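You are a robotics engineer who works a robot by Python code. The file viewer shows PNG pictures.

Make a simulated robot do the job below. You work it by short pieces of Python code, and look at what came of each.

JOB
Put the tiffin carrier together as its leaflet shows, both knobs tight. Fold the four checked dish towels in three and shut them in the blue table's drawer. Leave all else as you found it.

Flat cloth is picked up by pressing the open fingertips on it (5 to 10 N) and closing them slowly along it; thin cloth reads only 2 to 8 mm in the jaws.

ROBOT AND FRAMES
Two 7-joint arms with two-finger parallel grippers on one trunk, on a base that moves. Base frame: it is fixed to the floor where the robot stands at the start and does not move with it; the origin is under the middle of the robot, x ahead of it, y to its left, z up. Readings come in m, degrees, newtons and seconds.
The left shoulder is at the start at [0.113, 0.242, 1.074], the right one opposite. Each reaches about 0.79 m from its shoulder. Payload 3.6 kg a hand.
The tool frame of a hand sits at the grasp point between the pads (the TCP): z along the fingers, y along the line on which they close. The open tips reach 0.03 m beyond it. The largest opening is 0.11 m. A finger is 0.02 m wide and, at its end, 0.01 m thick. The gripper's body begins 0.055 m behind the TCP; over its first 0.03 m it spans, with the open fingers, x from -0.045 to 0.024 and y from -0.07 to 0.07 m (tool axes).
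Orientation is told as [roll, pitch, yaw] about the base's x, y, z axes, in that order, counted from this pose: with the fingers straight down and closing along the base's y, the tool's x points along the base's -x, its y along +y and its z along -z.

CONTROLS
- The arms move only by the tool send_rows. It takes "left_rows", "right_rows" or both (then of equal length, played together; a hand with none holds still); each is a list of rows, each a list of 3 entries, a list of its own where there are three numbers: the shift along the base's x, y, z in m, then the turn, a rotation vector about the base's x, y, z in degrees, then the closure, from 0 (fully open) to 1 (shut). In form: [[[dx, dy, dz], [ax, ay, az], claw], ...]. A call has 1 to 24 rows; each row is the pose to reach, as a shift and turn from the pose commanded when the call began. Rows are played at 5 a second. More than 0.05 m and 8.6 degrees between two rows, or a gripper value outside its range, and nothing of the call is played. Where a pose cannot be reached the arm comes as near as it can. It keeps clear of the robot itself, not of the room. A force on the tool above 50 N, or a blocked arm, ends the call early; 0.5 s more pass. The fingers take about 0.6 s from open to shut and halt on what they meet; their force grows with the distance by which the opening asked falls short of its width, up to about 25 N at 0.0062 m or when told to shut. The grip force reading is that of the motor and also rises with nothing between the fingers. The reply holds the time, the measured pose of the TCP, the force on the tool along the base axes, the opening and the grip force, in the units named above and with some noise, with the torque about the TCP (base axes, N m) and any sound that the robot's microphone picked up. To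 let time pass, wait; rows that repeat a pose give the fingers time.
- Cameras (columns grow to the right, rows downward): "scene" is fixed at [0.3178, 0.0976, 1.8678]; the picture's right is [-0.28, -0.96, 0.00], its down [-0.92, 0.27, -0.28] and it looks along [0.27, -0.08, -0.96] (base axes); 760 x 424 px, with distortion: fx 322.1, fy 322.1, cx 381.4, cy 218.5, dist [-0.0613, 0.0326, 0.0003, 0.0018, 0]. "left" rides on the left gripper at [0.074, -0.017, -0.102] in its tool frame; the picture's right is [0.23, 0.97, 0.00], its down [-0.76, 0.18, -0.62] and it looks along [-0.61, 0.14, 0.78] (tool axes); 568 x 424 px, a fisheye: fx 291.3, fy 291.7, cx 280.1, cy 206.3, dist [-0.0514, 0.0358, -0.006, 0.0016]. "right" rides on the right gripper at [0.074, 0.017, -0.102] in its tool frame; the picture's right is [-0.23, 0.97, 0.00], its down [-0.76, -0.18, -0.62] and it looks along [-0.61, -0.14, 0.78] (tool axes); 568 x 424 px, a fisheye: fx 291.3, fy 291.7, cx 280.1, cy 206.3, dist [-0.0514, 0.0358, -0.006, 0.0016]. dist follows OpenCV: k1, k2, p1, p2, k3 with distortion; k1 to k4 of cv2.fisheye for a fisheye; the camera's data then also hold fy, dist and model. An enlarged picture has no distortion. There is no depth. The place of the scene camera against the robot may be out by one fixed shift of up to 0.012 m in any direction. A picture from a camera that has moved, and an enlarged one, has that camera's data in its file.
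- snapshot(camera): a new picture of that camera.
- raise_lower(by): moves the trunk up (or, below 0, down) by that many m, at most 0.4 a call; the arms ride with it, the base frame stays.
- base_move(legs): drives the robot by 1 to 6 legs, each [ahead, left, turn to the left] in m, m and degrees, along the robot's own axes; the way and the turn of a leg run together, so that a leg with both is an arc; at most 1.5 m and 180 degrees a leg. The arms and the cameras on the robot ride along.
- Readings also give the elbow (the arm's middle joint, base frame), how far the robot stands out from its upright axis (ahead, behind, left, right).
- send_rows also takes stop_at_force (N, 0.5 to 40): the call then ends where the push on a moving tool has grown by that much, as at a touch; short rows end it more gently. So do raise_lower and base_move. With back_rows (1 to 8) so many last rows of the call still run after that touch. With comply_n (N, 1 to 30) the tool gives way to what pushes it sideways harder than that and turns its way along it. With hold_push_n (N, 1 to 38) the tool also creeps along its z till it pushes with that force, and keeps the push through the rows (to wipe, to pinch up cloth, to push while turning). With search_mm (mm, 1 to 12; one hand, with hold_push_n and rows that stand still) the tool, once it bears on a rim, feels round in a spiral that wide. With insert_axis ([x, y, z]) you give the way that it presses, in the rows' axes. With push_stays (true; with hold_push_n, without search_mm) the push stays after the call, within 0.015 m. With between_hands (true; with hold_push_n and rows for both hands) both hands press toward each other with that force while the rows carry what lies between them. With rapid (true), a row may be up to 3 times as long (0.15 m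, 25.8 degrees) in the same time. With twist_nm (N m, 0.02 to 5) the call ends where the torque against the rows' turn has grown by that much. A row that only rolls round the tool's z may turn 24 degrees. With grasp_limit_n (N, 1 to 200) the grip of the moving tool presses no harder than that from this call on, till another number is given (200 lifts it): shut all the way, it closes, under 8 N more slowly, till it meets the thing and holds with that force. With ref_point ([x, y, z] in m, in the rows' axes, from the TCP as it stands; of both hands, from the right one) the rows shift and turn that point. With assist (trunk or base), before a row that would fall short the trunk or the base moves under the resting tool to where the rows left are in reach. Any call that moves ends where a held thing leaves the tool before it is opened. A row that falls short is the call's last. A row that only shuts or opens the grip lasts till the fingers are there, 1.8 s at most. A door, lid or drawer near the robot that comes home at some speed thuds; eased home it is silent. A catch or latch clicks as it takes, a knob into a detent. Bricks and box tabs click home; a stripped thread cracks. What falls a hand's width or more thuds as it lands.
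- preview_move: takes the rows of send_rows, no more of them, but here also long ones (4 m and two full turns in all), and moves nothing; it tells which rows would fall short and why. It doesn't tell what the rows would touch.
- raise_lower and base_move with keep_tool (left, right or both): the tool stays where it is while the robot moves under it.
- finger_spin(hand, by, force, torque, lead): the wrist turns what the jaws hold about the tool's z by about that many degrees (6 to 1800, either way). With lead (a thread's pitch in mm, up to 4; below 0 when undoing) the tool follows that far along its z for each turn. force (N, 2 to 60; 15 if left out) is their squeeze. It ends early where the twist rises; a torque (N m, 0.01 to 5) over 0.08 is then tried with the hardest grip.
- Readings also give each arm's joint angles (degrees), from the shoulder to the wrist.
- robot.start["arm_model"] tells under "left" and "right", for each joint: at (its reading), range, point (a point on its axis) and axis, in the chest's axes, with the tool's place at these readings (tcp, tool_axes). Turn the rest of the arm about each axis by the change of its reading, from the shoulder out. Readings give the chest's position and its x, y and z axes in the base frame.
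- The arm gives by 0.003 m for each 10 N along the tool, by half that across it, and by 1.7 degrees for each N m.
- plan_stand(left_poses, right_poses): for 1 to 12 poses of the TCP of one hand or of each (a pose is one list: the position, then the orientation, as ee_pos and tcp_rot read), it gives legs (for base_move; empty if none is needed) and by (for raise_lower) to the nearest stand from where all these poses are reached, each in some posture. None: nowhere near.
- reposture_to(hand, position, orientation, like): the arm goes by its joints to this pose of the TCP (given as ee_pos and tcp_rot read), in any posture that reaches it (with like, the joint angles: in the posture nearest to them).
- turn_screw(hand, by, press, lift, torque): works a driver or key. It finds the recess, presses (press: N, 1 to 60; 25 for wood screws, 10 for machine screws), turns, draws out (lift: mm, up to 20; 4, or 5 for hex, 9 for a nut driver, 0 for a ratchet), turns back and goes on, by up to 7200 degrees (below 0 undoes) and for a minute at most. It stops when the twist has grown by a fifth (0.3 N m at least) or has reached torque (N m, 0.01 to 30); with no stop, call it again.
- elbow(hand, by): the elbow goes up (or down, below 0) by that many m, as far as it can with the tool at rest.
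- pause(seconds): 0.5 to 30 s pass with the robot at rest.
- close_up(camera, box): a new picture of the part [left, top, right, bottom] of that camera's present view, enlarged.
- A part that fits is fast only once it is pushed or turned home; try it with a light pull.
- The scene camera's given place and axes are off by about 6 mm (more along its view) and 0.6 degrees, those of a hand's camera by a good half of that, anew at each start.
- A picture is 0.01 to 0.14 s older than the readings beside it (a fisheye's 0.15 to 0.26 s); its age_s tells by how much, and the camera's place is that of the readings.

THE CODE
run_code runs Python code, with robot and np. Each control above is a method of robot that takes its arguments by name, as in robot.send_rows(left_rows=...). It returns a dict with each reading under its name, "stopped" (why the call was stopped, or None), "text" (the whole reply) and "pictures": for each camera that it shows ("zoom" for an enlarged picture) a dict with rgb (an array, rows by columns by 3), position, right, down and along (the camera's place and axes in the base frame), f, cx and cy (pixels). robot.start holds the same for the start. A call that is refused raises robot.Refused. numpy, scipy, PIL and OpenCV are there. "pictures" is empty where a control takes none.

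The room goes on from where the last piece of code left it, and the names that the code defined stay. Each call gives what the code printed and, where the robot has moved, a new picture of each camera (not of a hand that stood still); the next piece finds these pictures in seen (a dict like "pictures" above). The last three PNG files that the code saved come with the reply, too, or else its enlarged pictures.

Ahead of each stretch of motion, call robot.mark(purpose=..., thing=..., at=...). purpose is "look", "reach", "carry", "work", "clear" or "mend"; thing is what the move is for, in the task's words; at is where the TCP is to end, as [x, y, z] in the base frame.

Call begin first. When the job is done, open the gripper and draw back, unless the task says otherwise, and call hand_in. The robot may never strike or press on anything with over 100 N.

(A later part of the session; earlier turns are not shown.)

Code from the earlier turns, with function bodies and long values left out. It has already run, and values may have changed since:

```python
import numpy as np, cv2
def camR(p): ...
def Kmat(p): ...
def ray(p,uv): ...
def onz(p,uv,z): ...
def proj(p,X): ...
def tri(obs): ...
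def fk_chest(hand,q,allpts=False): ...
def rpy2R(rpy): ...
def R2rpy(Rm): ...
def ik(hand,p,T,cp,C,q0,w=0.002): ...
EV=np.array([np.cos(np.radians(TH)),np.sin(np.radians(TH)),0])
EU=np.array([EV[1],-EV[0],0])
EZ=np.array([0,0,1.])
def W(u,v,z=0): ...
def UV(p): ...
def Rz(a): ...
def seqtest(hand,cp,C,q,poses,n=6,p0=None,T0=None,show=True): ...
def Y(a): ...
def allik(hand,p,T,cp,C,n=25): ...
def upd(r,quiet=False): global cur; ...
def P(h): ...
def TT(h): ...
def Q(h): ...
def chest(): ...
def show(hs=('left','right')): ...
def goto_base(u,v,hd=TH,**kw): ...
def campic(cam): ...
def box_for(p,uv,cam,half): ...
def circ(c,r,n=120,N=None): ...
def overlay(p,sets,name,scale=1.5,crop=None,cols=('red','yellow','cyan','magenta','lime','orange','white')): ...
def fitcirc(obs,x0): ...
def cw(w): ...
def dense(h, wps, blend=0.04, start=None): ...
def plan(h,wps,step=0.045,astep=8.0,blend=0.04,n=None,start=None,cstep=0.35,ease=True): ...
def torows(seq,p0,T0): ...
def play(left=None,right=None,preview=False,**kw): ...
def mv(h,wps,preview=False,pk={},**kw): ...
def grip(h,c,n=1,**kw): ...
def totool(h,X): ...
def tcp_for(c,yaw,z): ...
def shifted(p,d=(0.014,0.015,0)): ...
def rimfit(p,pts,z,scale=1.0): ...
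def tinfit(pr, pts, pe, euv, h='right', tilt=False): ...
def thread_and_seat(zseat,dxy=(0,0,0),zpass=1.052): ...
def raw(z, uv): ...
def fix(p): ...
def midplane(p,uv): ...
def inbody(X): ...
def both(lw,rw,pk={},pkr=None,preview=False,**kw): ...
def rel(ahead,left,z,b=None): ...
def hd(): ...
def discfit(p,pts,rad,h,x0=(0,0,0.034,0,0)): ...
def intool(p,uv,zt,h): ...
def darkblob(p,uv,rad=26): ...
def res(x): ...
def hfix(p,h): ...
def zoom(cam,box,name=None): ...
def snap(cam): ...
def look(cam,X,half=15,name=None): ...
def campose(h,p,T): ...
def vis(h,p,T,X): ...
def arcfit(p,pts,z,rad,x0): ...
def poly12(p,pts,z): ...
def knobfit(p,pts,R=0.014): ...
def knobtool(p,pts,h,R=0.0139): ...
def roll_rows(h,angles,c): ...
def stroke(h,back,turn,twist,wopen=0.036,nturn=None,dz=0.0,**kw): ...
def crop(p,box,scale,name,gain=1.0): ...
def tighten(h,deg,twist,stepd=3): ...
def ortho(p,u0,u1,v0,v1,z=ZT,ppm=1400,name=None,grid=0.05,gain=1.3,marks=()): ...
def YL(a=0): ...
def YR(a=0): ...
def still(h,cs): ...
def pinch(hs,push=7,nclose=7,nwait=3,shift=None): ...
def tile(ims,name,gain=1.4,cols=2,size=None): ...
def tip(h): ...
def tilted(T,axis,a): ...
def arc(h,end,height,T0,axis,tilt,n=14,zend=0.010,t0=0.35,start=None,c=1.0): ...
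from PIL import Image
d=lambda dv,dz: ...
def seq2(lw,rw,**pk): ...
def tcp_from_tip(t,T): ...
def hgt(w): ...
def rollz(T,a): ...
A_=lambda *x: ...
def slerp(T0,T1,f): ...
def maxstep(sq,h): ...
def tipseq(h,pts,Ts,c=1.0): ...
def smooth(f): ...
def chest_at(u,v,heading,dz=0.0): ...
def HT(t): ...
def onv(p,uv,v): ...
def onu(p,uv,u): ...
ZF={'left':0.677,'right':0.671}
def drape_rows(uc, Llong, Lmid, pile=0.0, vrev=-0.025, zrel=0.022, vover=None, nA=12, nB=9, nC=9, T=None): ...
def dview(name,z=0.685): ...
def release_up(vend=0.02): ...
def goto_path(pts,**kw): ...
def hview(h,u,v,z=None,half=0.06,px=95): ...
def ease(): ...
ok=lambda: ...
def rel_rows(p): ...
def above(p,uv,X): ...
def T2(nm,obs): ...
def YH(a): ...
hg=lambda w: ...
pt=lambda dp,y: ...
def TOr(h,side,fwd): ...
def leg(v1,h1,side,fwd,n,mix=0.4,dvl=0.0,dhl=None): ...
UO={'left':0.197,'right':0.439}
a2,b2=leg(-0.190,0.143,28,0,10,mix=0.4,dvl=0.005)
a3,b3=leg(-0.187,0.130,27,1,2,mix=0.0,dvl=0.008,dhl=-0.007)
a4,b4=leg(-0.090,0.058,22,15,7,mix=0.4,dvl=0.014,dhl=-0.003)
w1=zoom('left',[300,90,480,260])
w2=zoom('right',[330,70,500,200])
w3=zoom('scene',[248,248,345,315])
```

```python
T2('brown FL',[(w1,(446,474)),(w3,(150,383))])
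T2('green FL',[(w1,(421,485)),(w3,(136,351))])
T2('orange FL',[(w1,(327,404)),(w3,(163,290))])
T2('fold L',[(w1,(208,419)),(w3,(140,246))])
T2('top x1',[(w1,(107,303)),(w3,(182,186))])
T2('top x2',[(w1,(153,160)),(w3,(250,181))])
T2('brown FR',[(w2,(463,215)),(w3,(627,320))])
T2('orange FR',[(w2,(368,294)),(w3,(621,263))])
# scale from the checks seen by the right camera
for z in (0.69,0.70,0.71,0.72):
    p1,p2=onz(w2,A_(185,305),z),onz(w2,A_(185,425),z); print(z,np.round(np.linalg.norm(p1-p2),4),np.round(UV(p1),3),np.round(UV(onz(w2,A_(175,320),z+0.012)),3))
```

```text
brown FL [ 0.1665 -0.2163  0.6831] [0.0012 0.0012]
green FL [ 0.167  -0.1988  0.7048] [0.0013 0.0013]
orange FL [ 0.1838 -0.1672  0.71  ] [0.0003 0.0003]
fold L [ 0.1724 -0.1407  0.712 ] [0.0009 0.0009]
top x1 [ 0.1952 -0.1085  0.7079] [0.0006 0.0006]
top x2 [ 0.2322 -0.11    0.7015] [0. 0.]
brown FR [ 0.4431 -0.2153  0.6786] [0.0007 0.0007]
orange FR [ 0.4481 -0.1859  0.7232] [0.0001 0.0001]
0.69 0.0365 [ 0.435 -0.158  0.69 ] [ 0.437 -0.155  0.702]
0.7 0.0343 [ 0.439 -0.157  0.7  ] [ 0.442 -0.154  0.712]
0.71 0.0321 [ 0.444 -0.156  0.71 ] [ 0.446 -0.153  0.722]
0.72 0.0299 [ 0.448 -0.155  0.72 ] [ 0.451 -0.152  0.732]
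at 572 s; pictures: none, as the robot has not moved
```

```python
robot.mark(purpose='mend',thing='orange checked towel',at=list(W(0.44,-0.205,0.83)))
leg.last=None; a=[];b=[]
for v_,h_,sd_,fw_,n_ in [(-0.105,0.095,24,11,2),(-0.135,0.135,26,7,2),(-0.172,0.150,28,3,2),(-0.197,0.142,28,1,1),(-0.210,0.128,28,0,1),(-0.212,0.118,28,0,1)]:
    x,y=leg(v_,h_,sd_,fw_,n_,mix=0.0,dvl=0.004,dhl=0.0); a+=x; b+=y
print(maxstep(a,'left'),maxstep(b,'right'))
r=play(left=a,right=b,preview=True)
if 'every row' in r['text']:
    r=play(left=a+[a[-1]],right=b+[b[-1]]); show(); dview('z1.png',z=0.705)
    tile([zoom('left',[100,60,340,240]),zoom('right',[120,50,340,200])],'z2.png',gain=1.5)
```

```text
(np.float64(0.0252), np.float64(2.2)) (np.float64(0.0251), np.float64(2.0))
PREVIEW every row is in reach
  >> left joints allow a turn about the tool's z of: [170.0, -250.0]
  >> right joints allow a turn about the tool's z of: [30.0, -360.0]
left p [0.4739 0.5223 0.8252] uv [ 0.1802 -0.2085  0.8252] rot [-0.1, 28.1, 80.8] F [0.0, -1.0, -0.2] M [-0.01, 0.02, -0.01] w 0.0019 g 15.4 q [  87.   58. -112.  132. -126.   50.  -25.] el [-0.17 -0.28  1.1 ]
right p [0.4282 0.2671 0.8242] uv [ 0.4394 -0.2119  0.8242] rot [-0.2, 0.1, 80.6] F [0.6, 0.9, -0.5] M [0.0, 0.05, 0.02] w 0.0019 g 14.7 q [  94.   32. -114.  129. -137.   86.  165.] el [ 0.71 -0.19  1.11]
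t 573.9 base [0.1182, 0.4405, -9.8] [ 0.319 -0.546] chest [0.1813, 0.4289, 1.1567] tilt 10.2
at 574 s; pictures: scene, right, left, z1.png, z2.png
```

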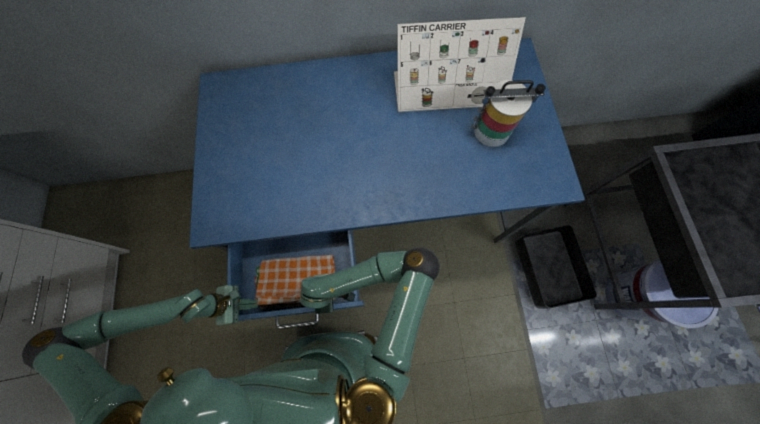

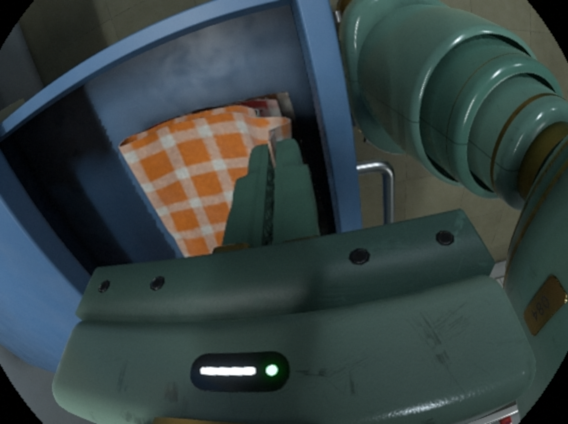

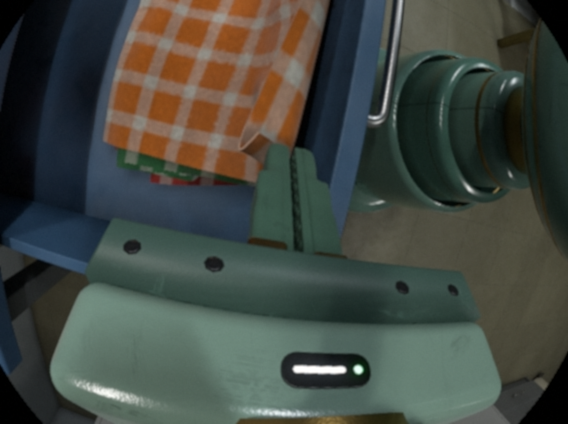

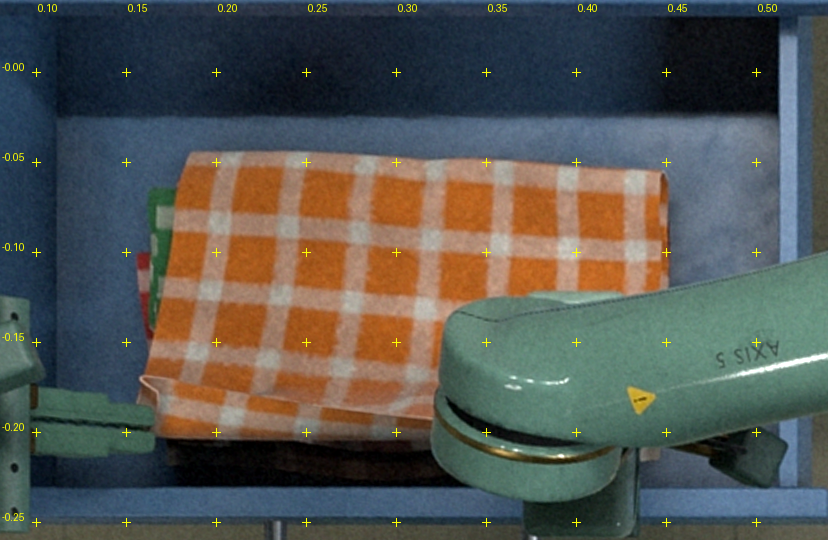

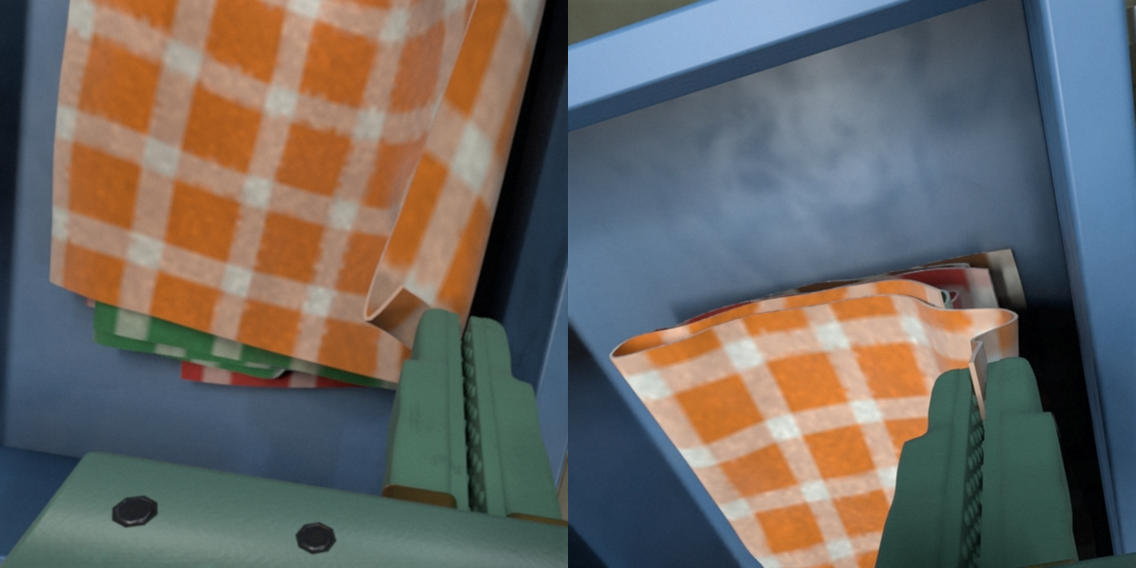

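```python
robot.mark(purpose='work',thing='orange checked towel, folding it in three in the drawer',at=list(W(0.44,-0.08,0.765)))
cen={'left':(-0.160,0.030),'right':(-0.178,0.038)}; Rm={'left':0.097,'right':0.102}; Re={'left':0.100,'right':0.106}; ae={'left':75,'right':78}
out={}
for h in ('left','right'):
    u_,v_,z_=UV(tip(h)); cv,ch=cen[h]; dv_,dz_=v_-cv,z_-ZF[h]-ch; a0_=np.degrees(np.arctan2(dv_,dz_)); R0=np.hypot(dv_,dz_); T0=TT(h); T1=TOr(h,22,15); out[h]=[]
    for s in np.linspace(0,1,13)[1:]:
        f=0.6*s+0.4*smooth(s); an=np.radians(a0_+(ae[h]-a0_)*f); R=np.interp(f,[0,0.25,0.7,1],[R0,Rm[h],Rm[h],Re[h]]); T=slerp(T0,T1,f)
        out[h].append((tcp_from_tip(W(UO[h]+(0.002*f if h=='left' else 0.002*f),cv+R*np.sin(an),ZF[h]+ch+R*np.cos(an)),T),T,1.0))
a,b=out['left'],out['right']; print(maxstep(a,'left'),maxstep(b,'right'))
r=play(left=a+[a[-1]],right=b+[b[-1]]); show(); dview('z1.png',z=0.71)
tile([zoom('left',[150,0,480,260]),zoom('right',[170,30,440,240])],'z2.png',gain=1.5)
```

```text
Traceback (most recent call last):
  File "code227", line 5, in <module>
    u_,v_,z_=UV(tip(h)); cv,ch=cen[h]; dv_,dz_=v_-cv,z_-ZF[h]-ch; a0_=np.degrees(np.arctan2(dv_,dz_)); R0=np.hypot(dv_,dz_); T0=TT(h); T1=TOr(h,22,15); out[h]=[]
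                                                                                                                                ~~^^^
  File "code13", line 12, in TT
    def TT(h): return rpy2R(cur[h+'_tcp_rot'])
                      ~~~~~^^^^^^^^^^^^^^^^^^^
  File "code8", line 25, in rpy2R
    def rpy2R(rpy): return Rot.from_euler('xyz',rpy,degrees=True).as_matrix()@R0
                           ~~~~~~~~~~~~~~~~~~~~~~~~~~~~~~~~~~~~~~~~~~~~~~~~~~^~~
ValueError: matmul: Input operand 1 does not have enough dimensions (has 0, gufunc core with signature (n?,k),(k,m?)->(n?,m?) requires 1)
at 574 s; pictures: none, as the robot has not moved
```

```python
R0=np.diag([-1.,1,-1])
print(np.round(UV(tip('left')),4),np.round(UV(tip('right')),4), np.round(np.abs(TT('right')-YR(0)).max(),3))
def arc_back():
    out={}
    for h in ('left','right'):
        u_,v_,z_=UV(tip(h)); cv_,ch=cen[h]; dv_,dz_=v_-cv_,z_-ZF[h]-ch; a0_=np.degrees(np.arctan2(dv_,dz_)); Rs=np.hypot(dv_,dz_); T0=TT(h); T1=TOr(h,22,15); out[h]=[]
        for s in np.linspace(0,1,13)[1:]:
            f=0.6*s+0.4*smooth(s); an=np.radians(a0_+(ae[h]-a0_)*f); Rr=np.interp(f,[0,0.25,0.7,1],[Rs,Rm[h],Rm[h],Re[h]]); T=slerp(T0,T1,f)
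            out[h].append((tcp_from_tip(W(UO[h]+0.002*f,cv_+Rr*np.sin(an),ZF[h]+ch+Rr*np.cos(an)),T),T,1.0))
    return out['left'],out['right']
a,b=arc_back(); print(maxstep(a,'left'),maxstep(b,'right'),np.round(UV(a[-1][0]),3),np.round(UV(b[-1][0]),3))
if max(maxstep(a,'left')[0],maxstep(b,'right')[0])<0.03 and max(maxstep(a,'left')[1],maxstep(b,'right')[1])<4:
    r=play(left=a+[a[-1]],right=b+[b[-1]]); show(); dview('z1.png',z=0.71)
    tile([zoom('left',[150,0,480,260]),zoom('right',[170,30,440,240])],'z2.png',gain=1.5)
```

```text
[ 0.1967 -0.2084  0.7943] [ 0.4395 -0.2118  0.7892] 0.003
(np.float64(0.0168), np.float64(1.6)) (np.float64(0.0172), np.float64(1.5)) [ 0.186 -0.072  0.764] [ 0.441 -0.083  0.765]
  >> left joints allow a turn about the tool's z of: [190.0, -250.0]
  >> right joints allow a turn about the tool's z of: [30.0, -360.0]
left p [0.6078 0.4938 0.7645] uv [ 0.1864 -0.0717  0.7645] rot [-16.1, 21.1, 74.5] F [0.0, -0.8, -0.4] M [-0.01, 0.04, 0.0] w 0.0019 g 15.0 q [  83.   44. -110.  106. -134.   45.  -28.] el [-0.11 -0.23  1.07]
right p [0.5542 0.245  0.7648] uv [ 0.4406 -0.084   0.7648] rot [-14.9, 0.2, 80.6] F [0.7, 0.9, -0.7] M [-0.04, 0.09, 0.01] w 0.0019 g 15.0 q [  89.   28. -115.  106. -148.   75.  160.] el [ 0.69 -0.19  1.08]
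t 576.8 base [0.1182, 0.4405, -9.8] [ 0.319 -0.546] chest [0.1812, 0.4289, 1.1567] tilt 10.1
at 577 s; pictures: scene, right, left, z1.png, z2.png
```

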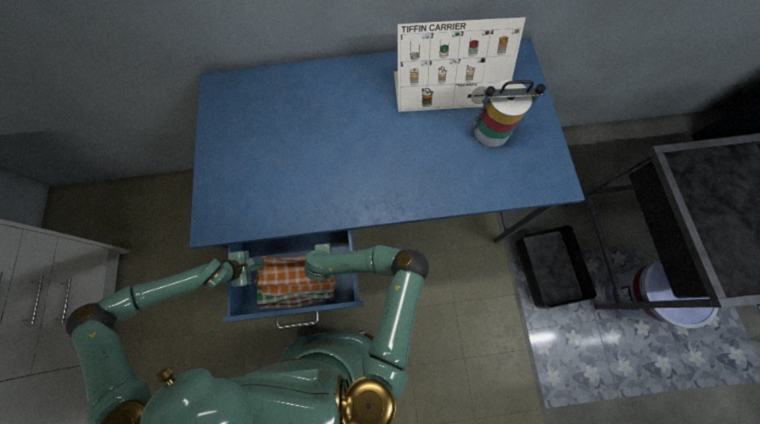

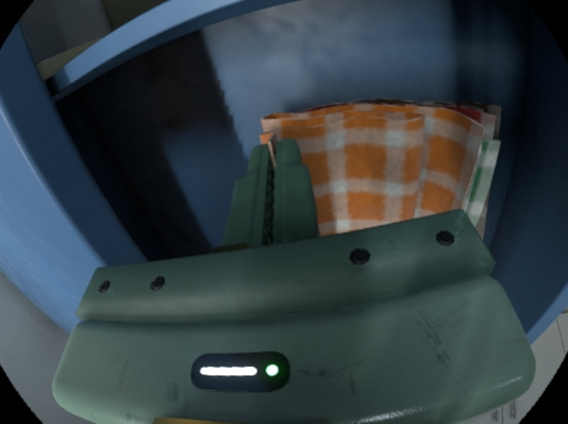

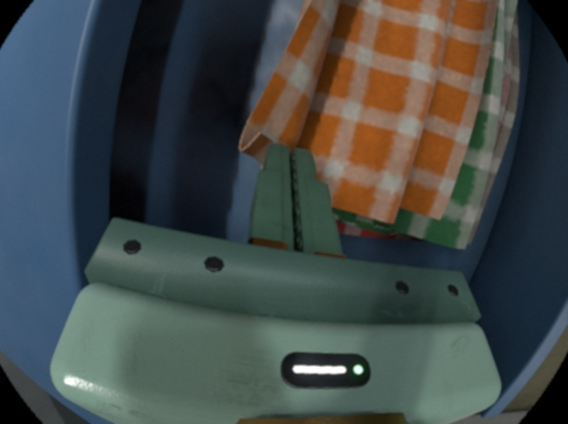

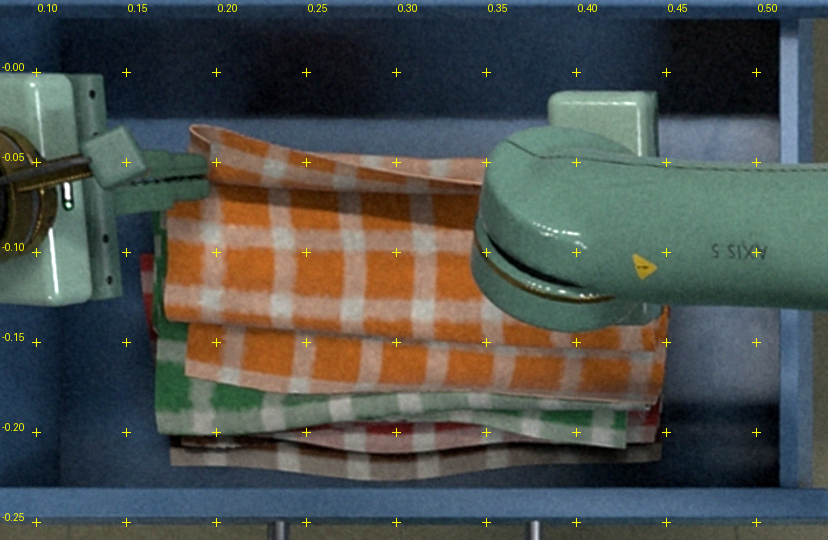

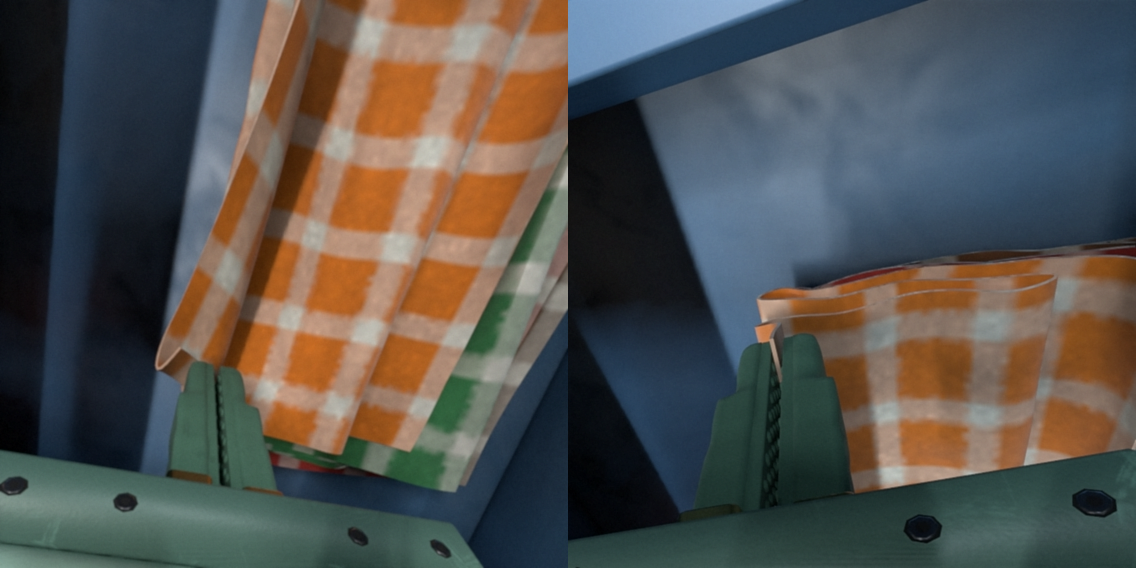

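```python
robot.mark(purpose='mend',thing='orange checked towel',at=list(W(0.44,-0.08,0.76)))
def path2(Lp,Rp,tilts):
    a=[];b=[]
    for (vl,hl),(vr,hr),(sd_,fw_) in zip(Lp,Rp,tilts):
        Tl,Tr=TOr('left',sd_,fw_),TOr('right',sd_,fw_)
        a.append((tcp_from_tip(W(0.1985,vl,ZF['left']+hl),Tl),Tl,1.0)); b.append((tcp_from_tip(W(0.4395,vr,ZF['right']+hr),Tr),Tr,1.0))
    return a,b
Lf=[(-0.072,0.066),(-0.088,0.086),(-0.108,0.105),(-0.131,0.117),(-0.156,0.116),(-0.178,0.106),(-0.194,0.094),(-0.203,0.085),(-0.203,0.085)]
Rf=[(-0.084,0.072),(-0.099,0.094),(-0.119,0.115),(-0.142,0.130),(-0.166,0.133),(-0.187,0.127),(-0.201,0.118),(-0.209,0.110),(-0.209,0.110)]
tf=[(22,14),(23,12),(24,9),(25,7),(26,4),(27,2),(27,1),(27,0),(27,0)]
a,b=path2(Lf,Rf,tf); print(maxstep(a,'left'),maxstep(b,'right'))
r=play(left=a,right=b); show(); dview('z1.png',z=0.705)
tile([zoom('left',[100,60,340,240]),zoom('right',[120,50,340,200])],'z2.png',gain=1.5)
```

```text
(np.float64(0.0264), np.float64(3.2)) (np.float64(0.028), np.float64(3.0))
  >> left joints allow a turn about the tool's z of: [180.0, -250.0]
  >> right joints allow a turn about the tool's z of: [30.0, -360.0]
left p [0.4788 0.5195 0.793 ] uv [ 0.1821 -0.2032  0.793 ] rot [-0.4, 27.0, 80.7] F [-0.2, -1.4, 0.4] M [-0.05, 0.02, 0.01] w 0.0019 g 15.2 q [  83.   55. -113.  127. -130.   48.  -24.] el [-0.16 -0.27  1.08]
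right p [0.4312 0.2666 0.8164] uv [ 0.4394 -0.2088  0.8164] rot [-0.1, 0.2, 80.7] F [0.6, 1.6, -0.9] M [0.0, 0.03, 0.02] w 0.0019 g 15.2 q [  94.   32. -115.  127. -137.   85.  165.] el [ 0.71 -0.19  1.11]
t 579.1 base [0.1182, 0.4405, -9.8] [ 0.319 -0.546] chest [0.1812, 0.4289, 1.1569] tilt 10.1
at 579 s; pictures: scene, right, left, z1.png, z2.png
```

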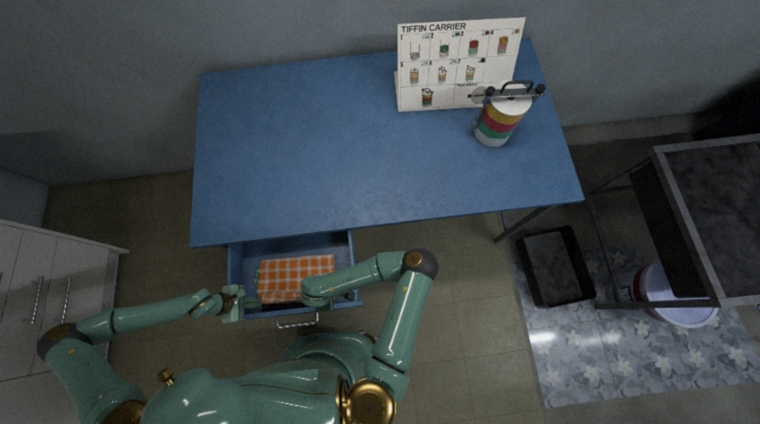

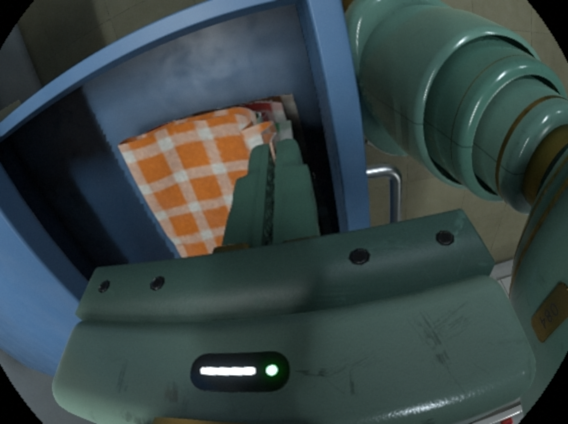

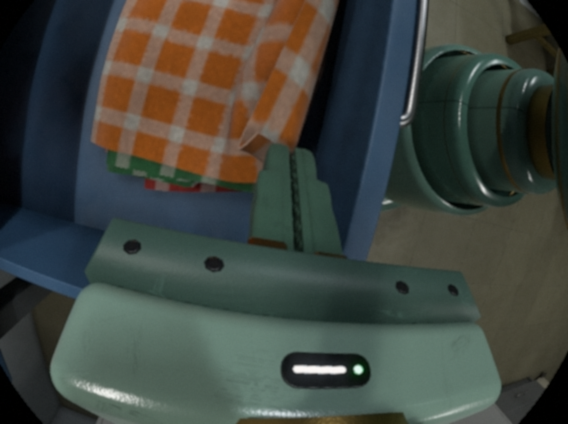

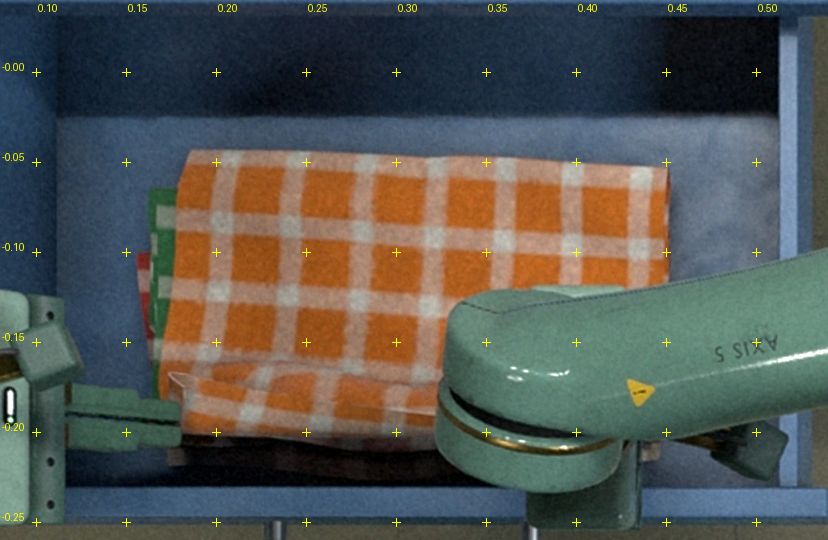

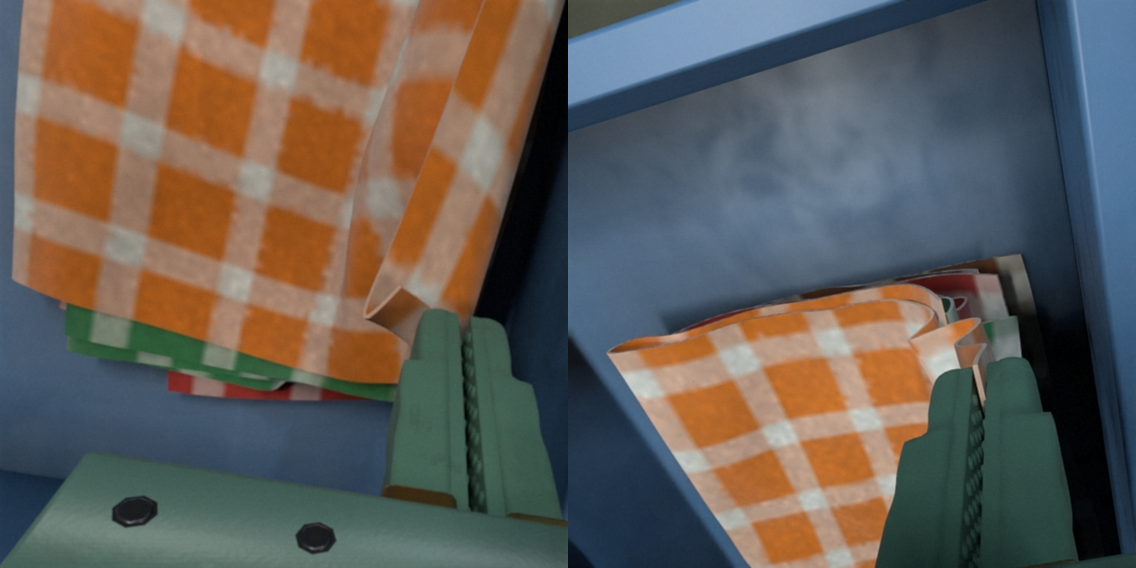

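```python
robot.mark(purpose='work',thing='orange checked towel, folding it in three in the drawer',at=list(W(0.44,-0.09,0.76)))
Lb=[(-0.196,0.089),(-0.182,0.094),(-0.166,0.095),(-0.150,0.090),(-0.135,0.080),(-0.121,0.069),(-0.109,0.058),(-0.100,0.051),(-0.096,0.048),(-0.096,0.048)]
Rb_=[(-0.202,0.115),(-0.187,0.121),(-0.169,0.121),(-0.150,0.112),(-0.131,0.097),(-0.114,0.081),(-0.099,0.066),(-0.089,0.055),(-0.084,0.050),(-0.084,0.050)]
tb=[(27,1),(26,3),(25,5),(25,7),(24,9),(23,11),(22,13),(22,14),(22,15),(22,15)]
a,b=path2(Lb,Rb_,tb); print(maxstep(a,'left'),maxstep(b,'right'))
r=play(left=a,right=b); show(); dview('z1.png',z=0.71)
tile([zoom('left',[150,0,480,260]),zoom('right',[170,30,440,240])],'z2.png',gain=1.5)
```

```text
(np.float64(0.017), np.float64(2.2)) (np.float64(0.0234), np.float64(2.0))
  >> left joints allow a turn about the tool's z of: [200.0, -240.0]
  >> right joints allow a turn about the tool's z of: [30.0, -360.0]
left p [0.5755 0.5002 0.7563] uv [ 0.1854 -0.1046  0.7563] rot [-15.9, 21.3, 74.7] F [0.5, -0.6, -0.2] M [-0.01, 0.1, -0.02] w 0.0019 g 15.5 q [  81.   46. -111.  112. -142.   46.  -22.] el [-0.12 -0.24  1.07]
right p [0.5459 0.2473 0.7542] uv [ 0.4397 -0.0925  0.7542] rot [-14.9, -0.2, 80.7] F [0.6, 0.8, -0.7] M [-0.04, 0.08, 0.0] w 0.0019 g 15.2 q [  87.   28. -116.  106. -149.   74.  162.] el [ 0.69 -0.19  1.08]
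t 581.4 base [0.1182, 0.4405, -9.8] [ 0.319 -0.546] chest [0.1812, 0.4291, 1.1572] tilt 10.1
at 581 s; pictures: scene, right, left, z1.png, z2.png
```

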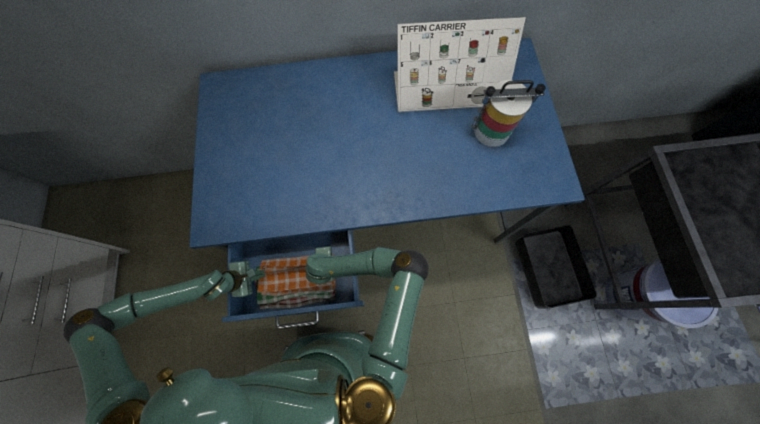

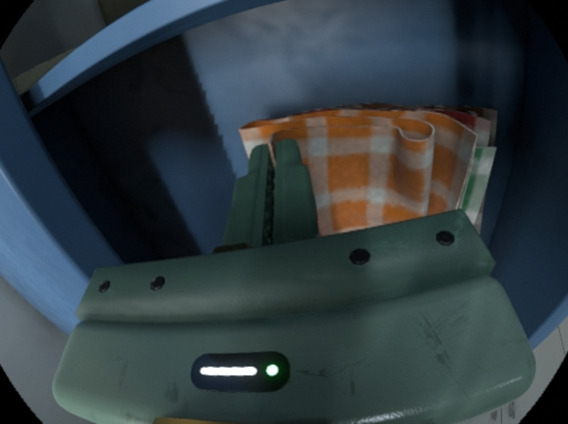

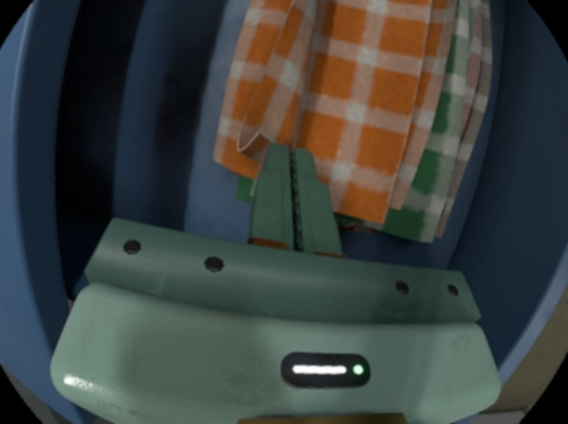

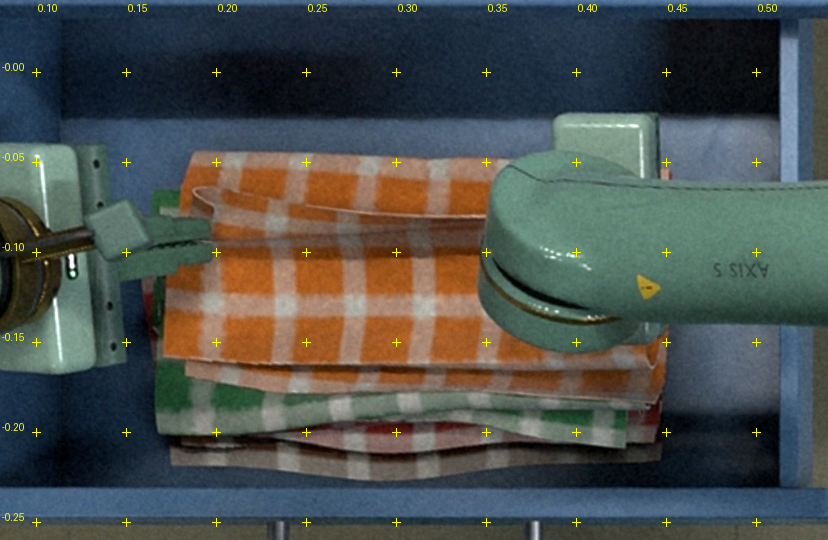

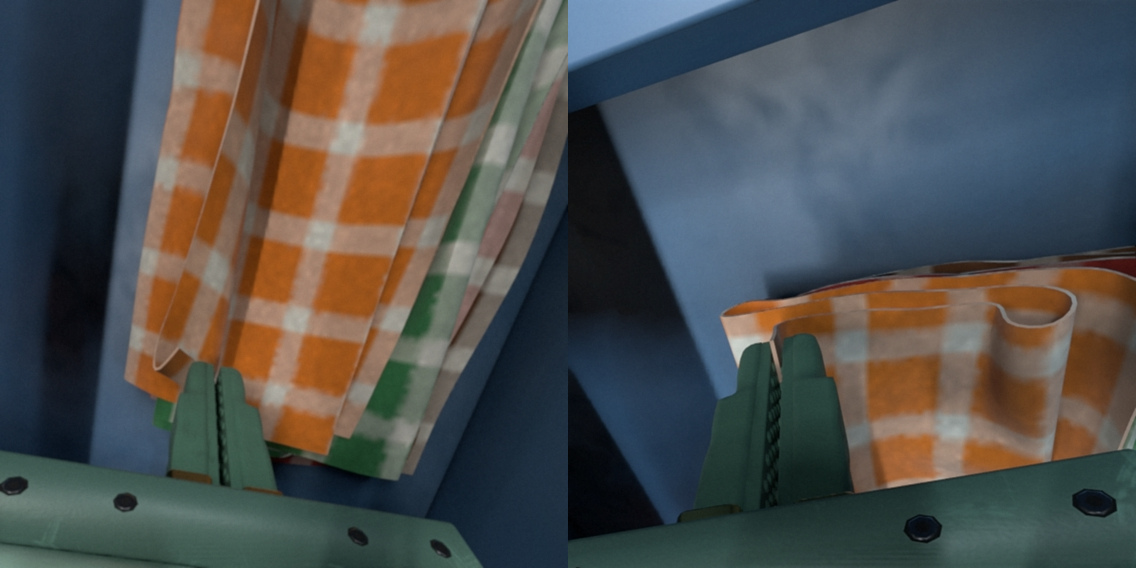

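```python
pl,pr=P('left'),P('right'); TL,TR=TT('left'),TT('right')
def rr(p,T): return [(p+EV*0.008-EZ*0.003,T,1.0),(p+EV*0.012-EZ*0.004,T,cw(0.014)),(p+EV*0.024-EZ*0.002,T,cw(0.03)),(p+EV*0.026+EZ*0.025,T,cw(0.03))]
a=rr(pl,TL); b=rr(pr,TR); c=cw(0.03)
a+=plan('left',[(W(0.14,-0.13,0.93),YR(0),c)],start=a[-1],n=7); b+=plan('right',[(W(0.54,-0.15,0.93),YR(0),c)],start=b[-1],n=7)
# the right hand rises before it moves sideways over the drawer's wall
b=b[:4]+plan('right',[(pr+EZ*0.10,TR,c),(W(0.56,-0.15,0.93),YR(0),c)],start=b[3],n=7)
a=a[:4]+plan('left',[(pl+EZ*0.10,TL,c),(W(0.14,-0.13,0.93),YR(0),c)],start=a[3],n=7)
print(maxstep(a,'left'),maxstep(b,'right'))
robot.mark(purpose='clear',thing='orange checked towel',at=list(b[-1][0]))
r=play(left=a,right=b,grasp_limit_n=200); show(); dview('z1.png',z=0.705)
tile([snap('left'),snap('right')],'z2.png',gain=1.4)
```

```text
(np.float64(0.0371), np.float64(6.6)) (np.float64(0.0398), np.float64(3.9))
  >> left joints allow a turn about the tool's z of: [130.0, -240.0]
  >> right joints allow a turn about the tool's z of: [40.0, -310.0]
left p [0.5581 0.5493 0.9309] uv [ 0.1398 -0.1298  0.9309] rot [0.3, 0.1, 80.6] F [0.4, -0.3, 0.0] M [0.04, 0.07, 0.01] w 0.03 g 0.0 q [ 116.   45. -115.  123. -113.   86.  -39.] el [-0.12 -0.22  1.21]
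right p [0.4692 0.1382 0.9311] uv [ 0.5599 -0.1504  0.9311] rot [0.0, -0.1, 80.5] F [0.4, 0.2, -0.6] M [-0.02, 0.07, 0.01] w 0.0298 g 0.1 q [ 114.   57. -113.  128. -118.   91.  132.] el [ 0.81 -0.28  1.19]
t 584.2 base [0.1182, 0.4406, -9.8] [ 0.3189 -0.5461] chest [0.1813, 0.4288, 1.1569] tilt 10.1
at 584 s; pictures: scene, right, left, z1.png, z2.png
```

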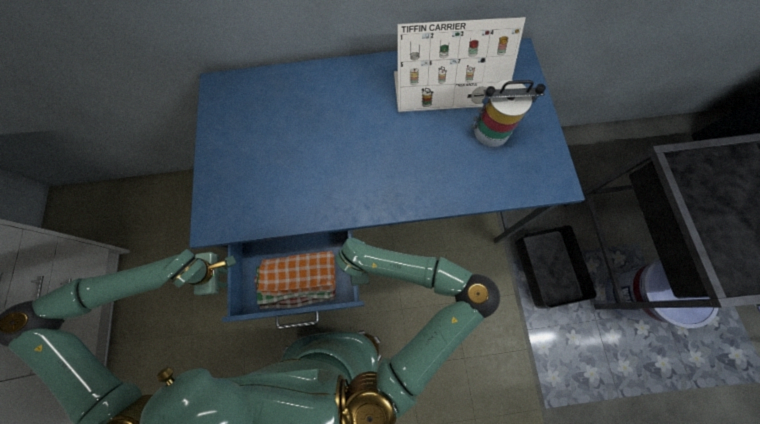

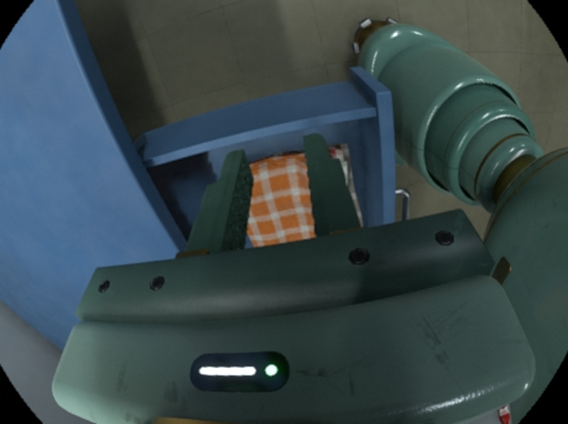

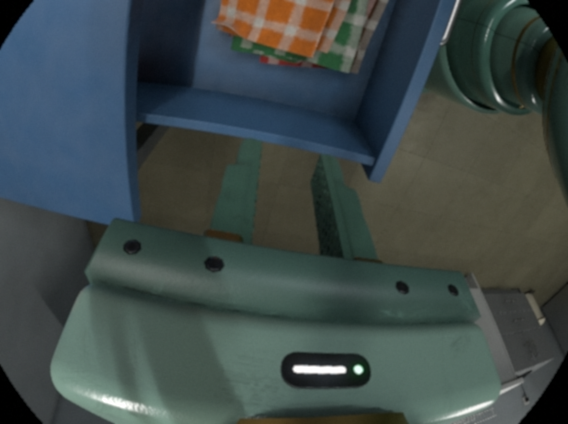

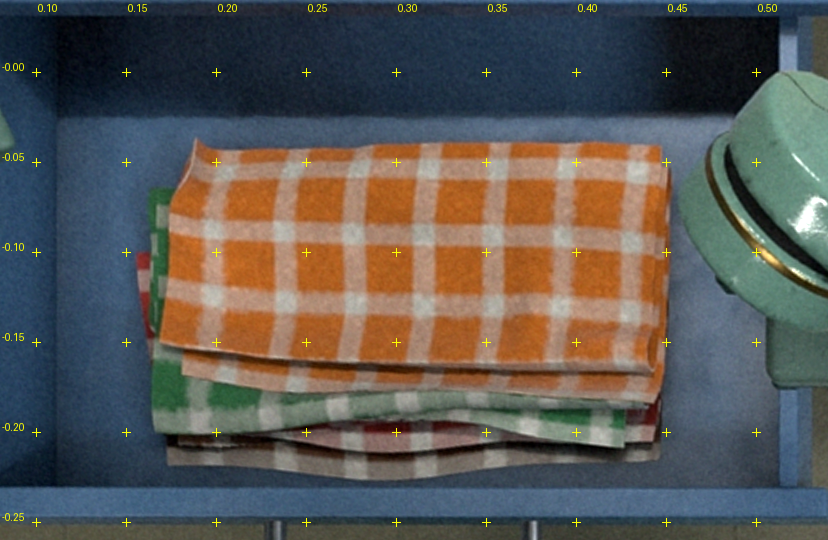

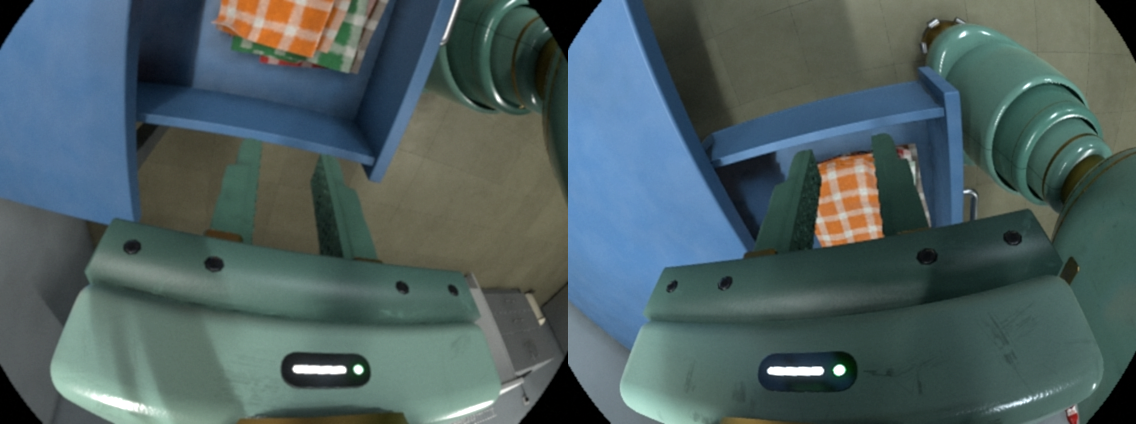

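```python
x1=zoom('left',[200,0,400,110]); x2=zoom('right',[300,125,385,215]); x3=zoom('scene',[250,245,342,315])
tile([x1,x2],'z1.png',gain=1.7); tile([x3],'z2.png',gain=1.6,cols=1)
```

```text
at 584 s; pictures: z1.png, z2.png
```

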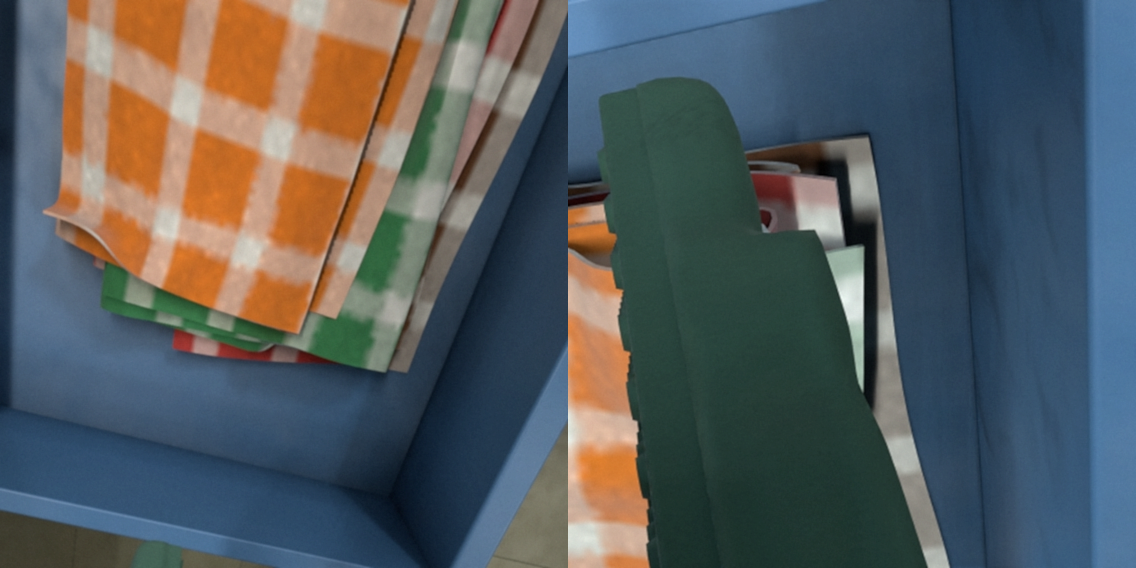

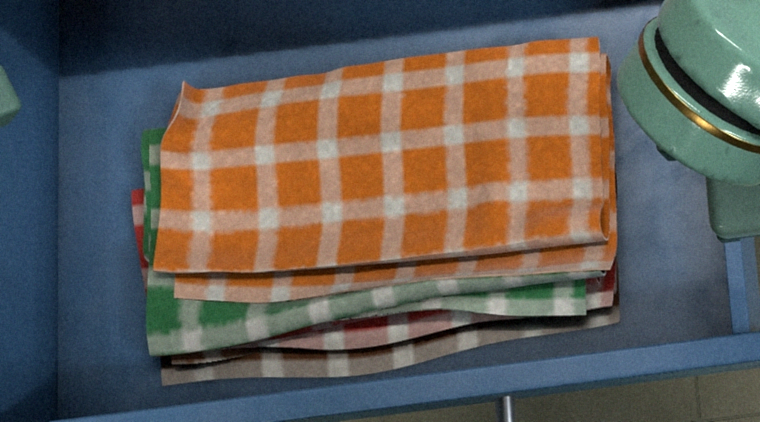

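```python
def TP(side,fwd): return tilted(tilted(YR(0),EV,-side),EU,fwd)
cp,C=chest()
for sd_,fe in [(0,30),(15,35),(25,40),(30,45)]:
    print('side',sd_,'fwd',fe)
    ps_=[('over',W(0.19,-0.275,0.83),TP(0,0)),('down',W(0.19,-0.275,0.735),TP(0,0)),('mid',W(0.19,-0.15,0.735),TP(sd_*0.5,fe*0.3)),('near',W(0.19,-0.03,0.73),TP(sd_,fe*0.85)),('end',W(0.19,0.03,0.73),TP(sd_,fe))]
    seqtest('left',cp,C,Q('left'),[(n_,tcp_from_tip(t,T),T) for n_,t,T in ps_])
# where is the table's apron behind the panel?
y1=zoom('right',[100,100,200,200]); y2=zoom('left',[90,60,190,170]); tile([y1,y2],'z1.png',gain=2.0)
```

```text
side 0 fwd 30
over     [ 130.    8. -145.  142. -119.   42.   27.] e 0.0079 2.0 worst 0.0079 elbow [ 0.06 -0.18  1.29]
down     [ 106.   15. -145.  134. -145.   58.   26.] e 0.0000 0.0 worst 0.0040 elbow [ 0.02 -0.15  1.16]
mid      [ 110.   16. -145.  119. -136.   51.   14.] e 0.0000 0.0 worst 0.0000 elbow [ 0.01 -0.16  1.18]
near     [ 107.   15. -145.  104. -150.   52.   17.] e 0.0000 0.0 worst 0.0000 elbow [ 0.02 -0.15  1.17]
end      [ 105.   13. -144.   93. -148.   47.   14.] e 0.0000 0.0 worst 0.0000 elbow [ 0.03 -0.15  1.15]
side 15 fwd 35
over     [ 130.    8. -145.  142. -119.   42.   27.] e 0.0079 2.0 worst 0.0079 elbow [ 0.06 -0.18  1.29]
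down     [ 106.   15. -145.  134. -145.   58.   26.] e 0.0000 0.0 worst 0.0040 elbow [ 0.02 -0.15  1.16]
mid      [ 109.   23. -145.  121. -146.   46.   17.] e 0.0000 0.0 worst 0.0000 elbow [-0.03 -0.17  1.17]
near     [  80.   42. -109.  107. -162.   52.  -15.] e 0.0016 1.2 worst 0.0016 elbow [-0.11 -0.23  1.06]
end      [  76.   39. -103.   96. -162.   47.  -19.] e 0.0010 0.8 worst 0.0015 elbow [-0.09 -0.22  1.04]
side 25 fwd 40
over     [ 130.    8. -145.  142. -119.   42.   27.] e 0.0079 2.0 worst 0.0079 elbow [ 0.06 -0.18  1.29]
down     [ 106.   15. -145.  134. -145.   58.   26.] e 0.0000 0.0 worst 0.0040 elbow [ 0.02 -0.15  1.16]
mid      [ 107.   29. -145.  123. -153.   44.   19.] e 0.0000 0.0 worst 0.0000 elbow [-0.05 -0.18  1.16]
near     [  57.   49.  -84.  106. -162.   43.  -31.] e 0.0000 0.0 worst 0.0000 elbow [-0.13 -0.29  1.  ]
end      [  58.   44.  -83.   95. -161.   35.  -33.] e 0.0000 0.0 worst 0.0000 elbow [-0.11 -0.27  0.99]
side 30 fwd 45
over     [ 130.    8. -145.  142. -119.   42.   27.] e 0.0079 2.0 worst 0.0079 elbow [ 0.06 -0.18  1.29]
down     [ 106.   15. -145.  134. -145.   58.   26.] e 0.0000 0.0 worst 0.0040 elbow [ 0.02 -0.15  1.16]
mid      [ 106.   31. -144.  123. -158.   43.   20.] e 0.0000 0.0 worst 0.0000 elbow [-0.07 -0.18  1.16]
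near     [  52.   50.  -80.  105. -162.   33.  -32.] e 0.0000 0.0 worst 0.0000 elbow [-0.14 -0.31  0.99]
end      [  54.   45.  -79.   94. -161.   25.  -33.] e 0.0000 0.0 worst 0.0000 elbow [-0.12 -0.29  0.98]
at 584 s; pictures: z1.png
```

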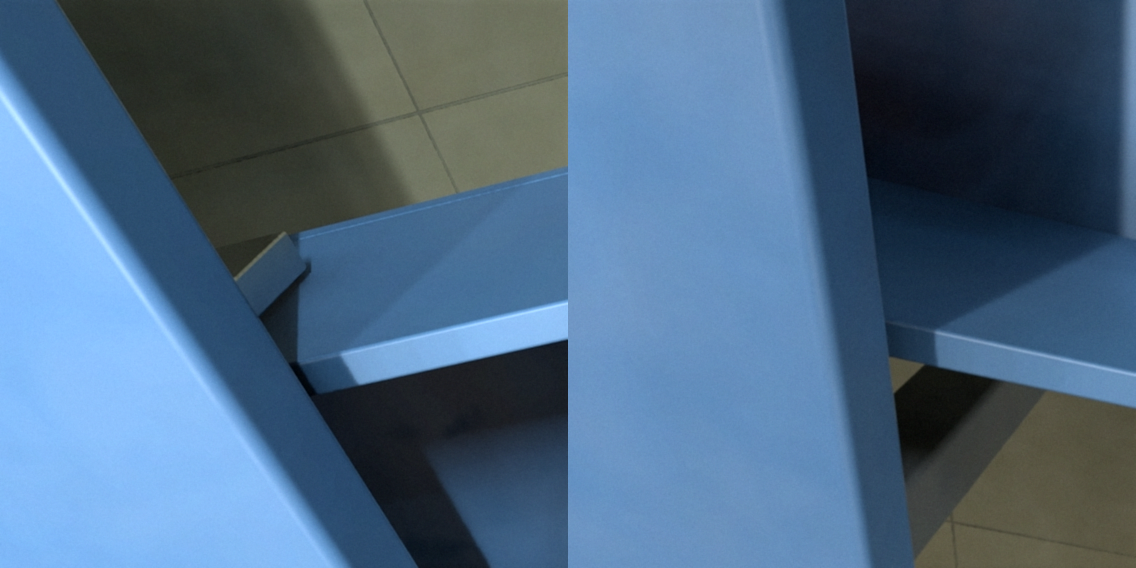

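```python
show()
```

```text
left p [0.5581 0.5493 0.9309] uv [ 0.1398 -0.1298  0.9309] rot [0.3, 0.1, 80.6] F [0.4, -0.3, 0.0] M [0.04, 0.07, 0.01] w 0.03 g 0.0 q [ 116.   45. -115.  123. -113.   86.  -39.] el [-0.12 -0.22  1.21]
right p [0.4692 0.1382 0.9311] uv [ 0.5599 -0.1504  0.9311] rot [0.0, -0.1, 80.5] F [0.4, 0.2, -0.6] M [-0.02, 0.07, 0.01] w 0.0298 g 0.1 q [ 114.   57. -113.  128. -118.   91.  132.] el [ 0.81 -0.28  1.19]
t 584.2 base [0.1182, 0.4406, -9.8] [ 0.3189 -0.5461] chest [0.1813, 0.4288, 1.1569] tilt 10.1
at 584 s; pictures: none, as the robot has not moved
```

```python
p=zoom('scene',[190,180,410,360]); Image.fromarray(p['rgb']).save('a.png')
l=snap('left'); r=snap('right')
Image.fromarray(np.hstack([l['rgb'],r['rgb']])).save('b.png')
s=robot.snapshot(camera='scene')['pictures']['scene']; Image.fromarray(s['rgb']).resize((1520,848)).save('c.png')
```

```text
at 584 s; pictures: a.png, b.png, c.png
```

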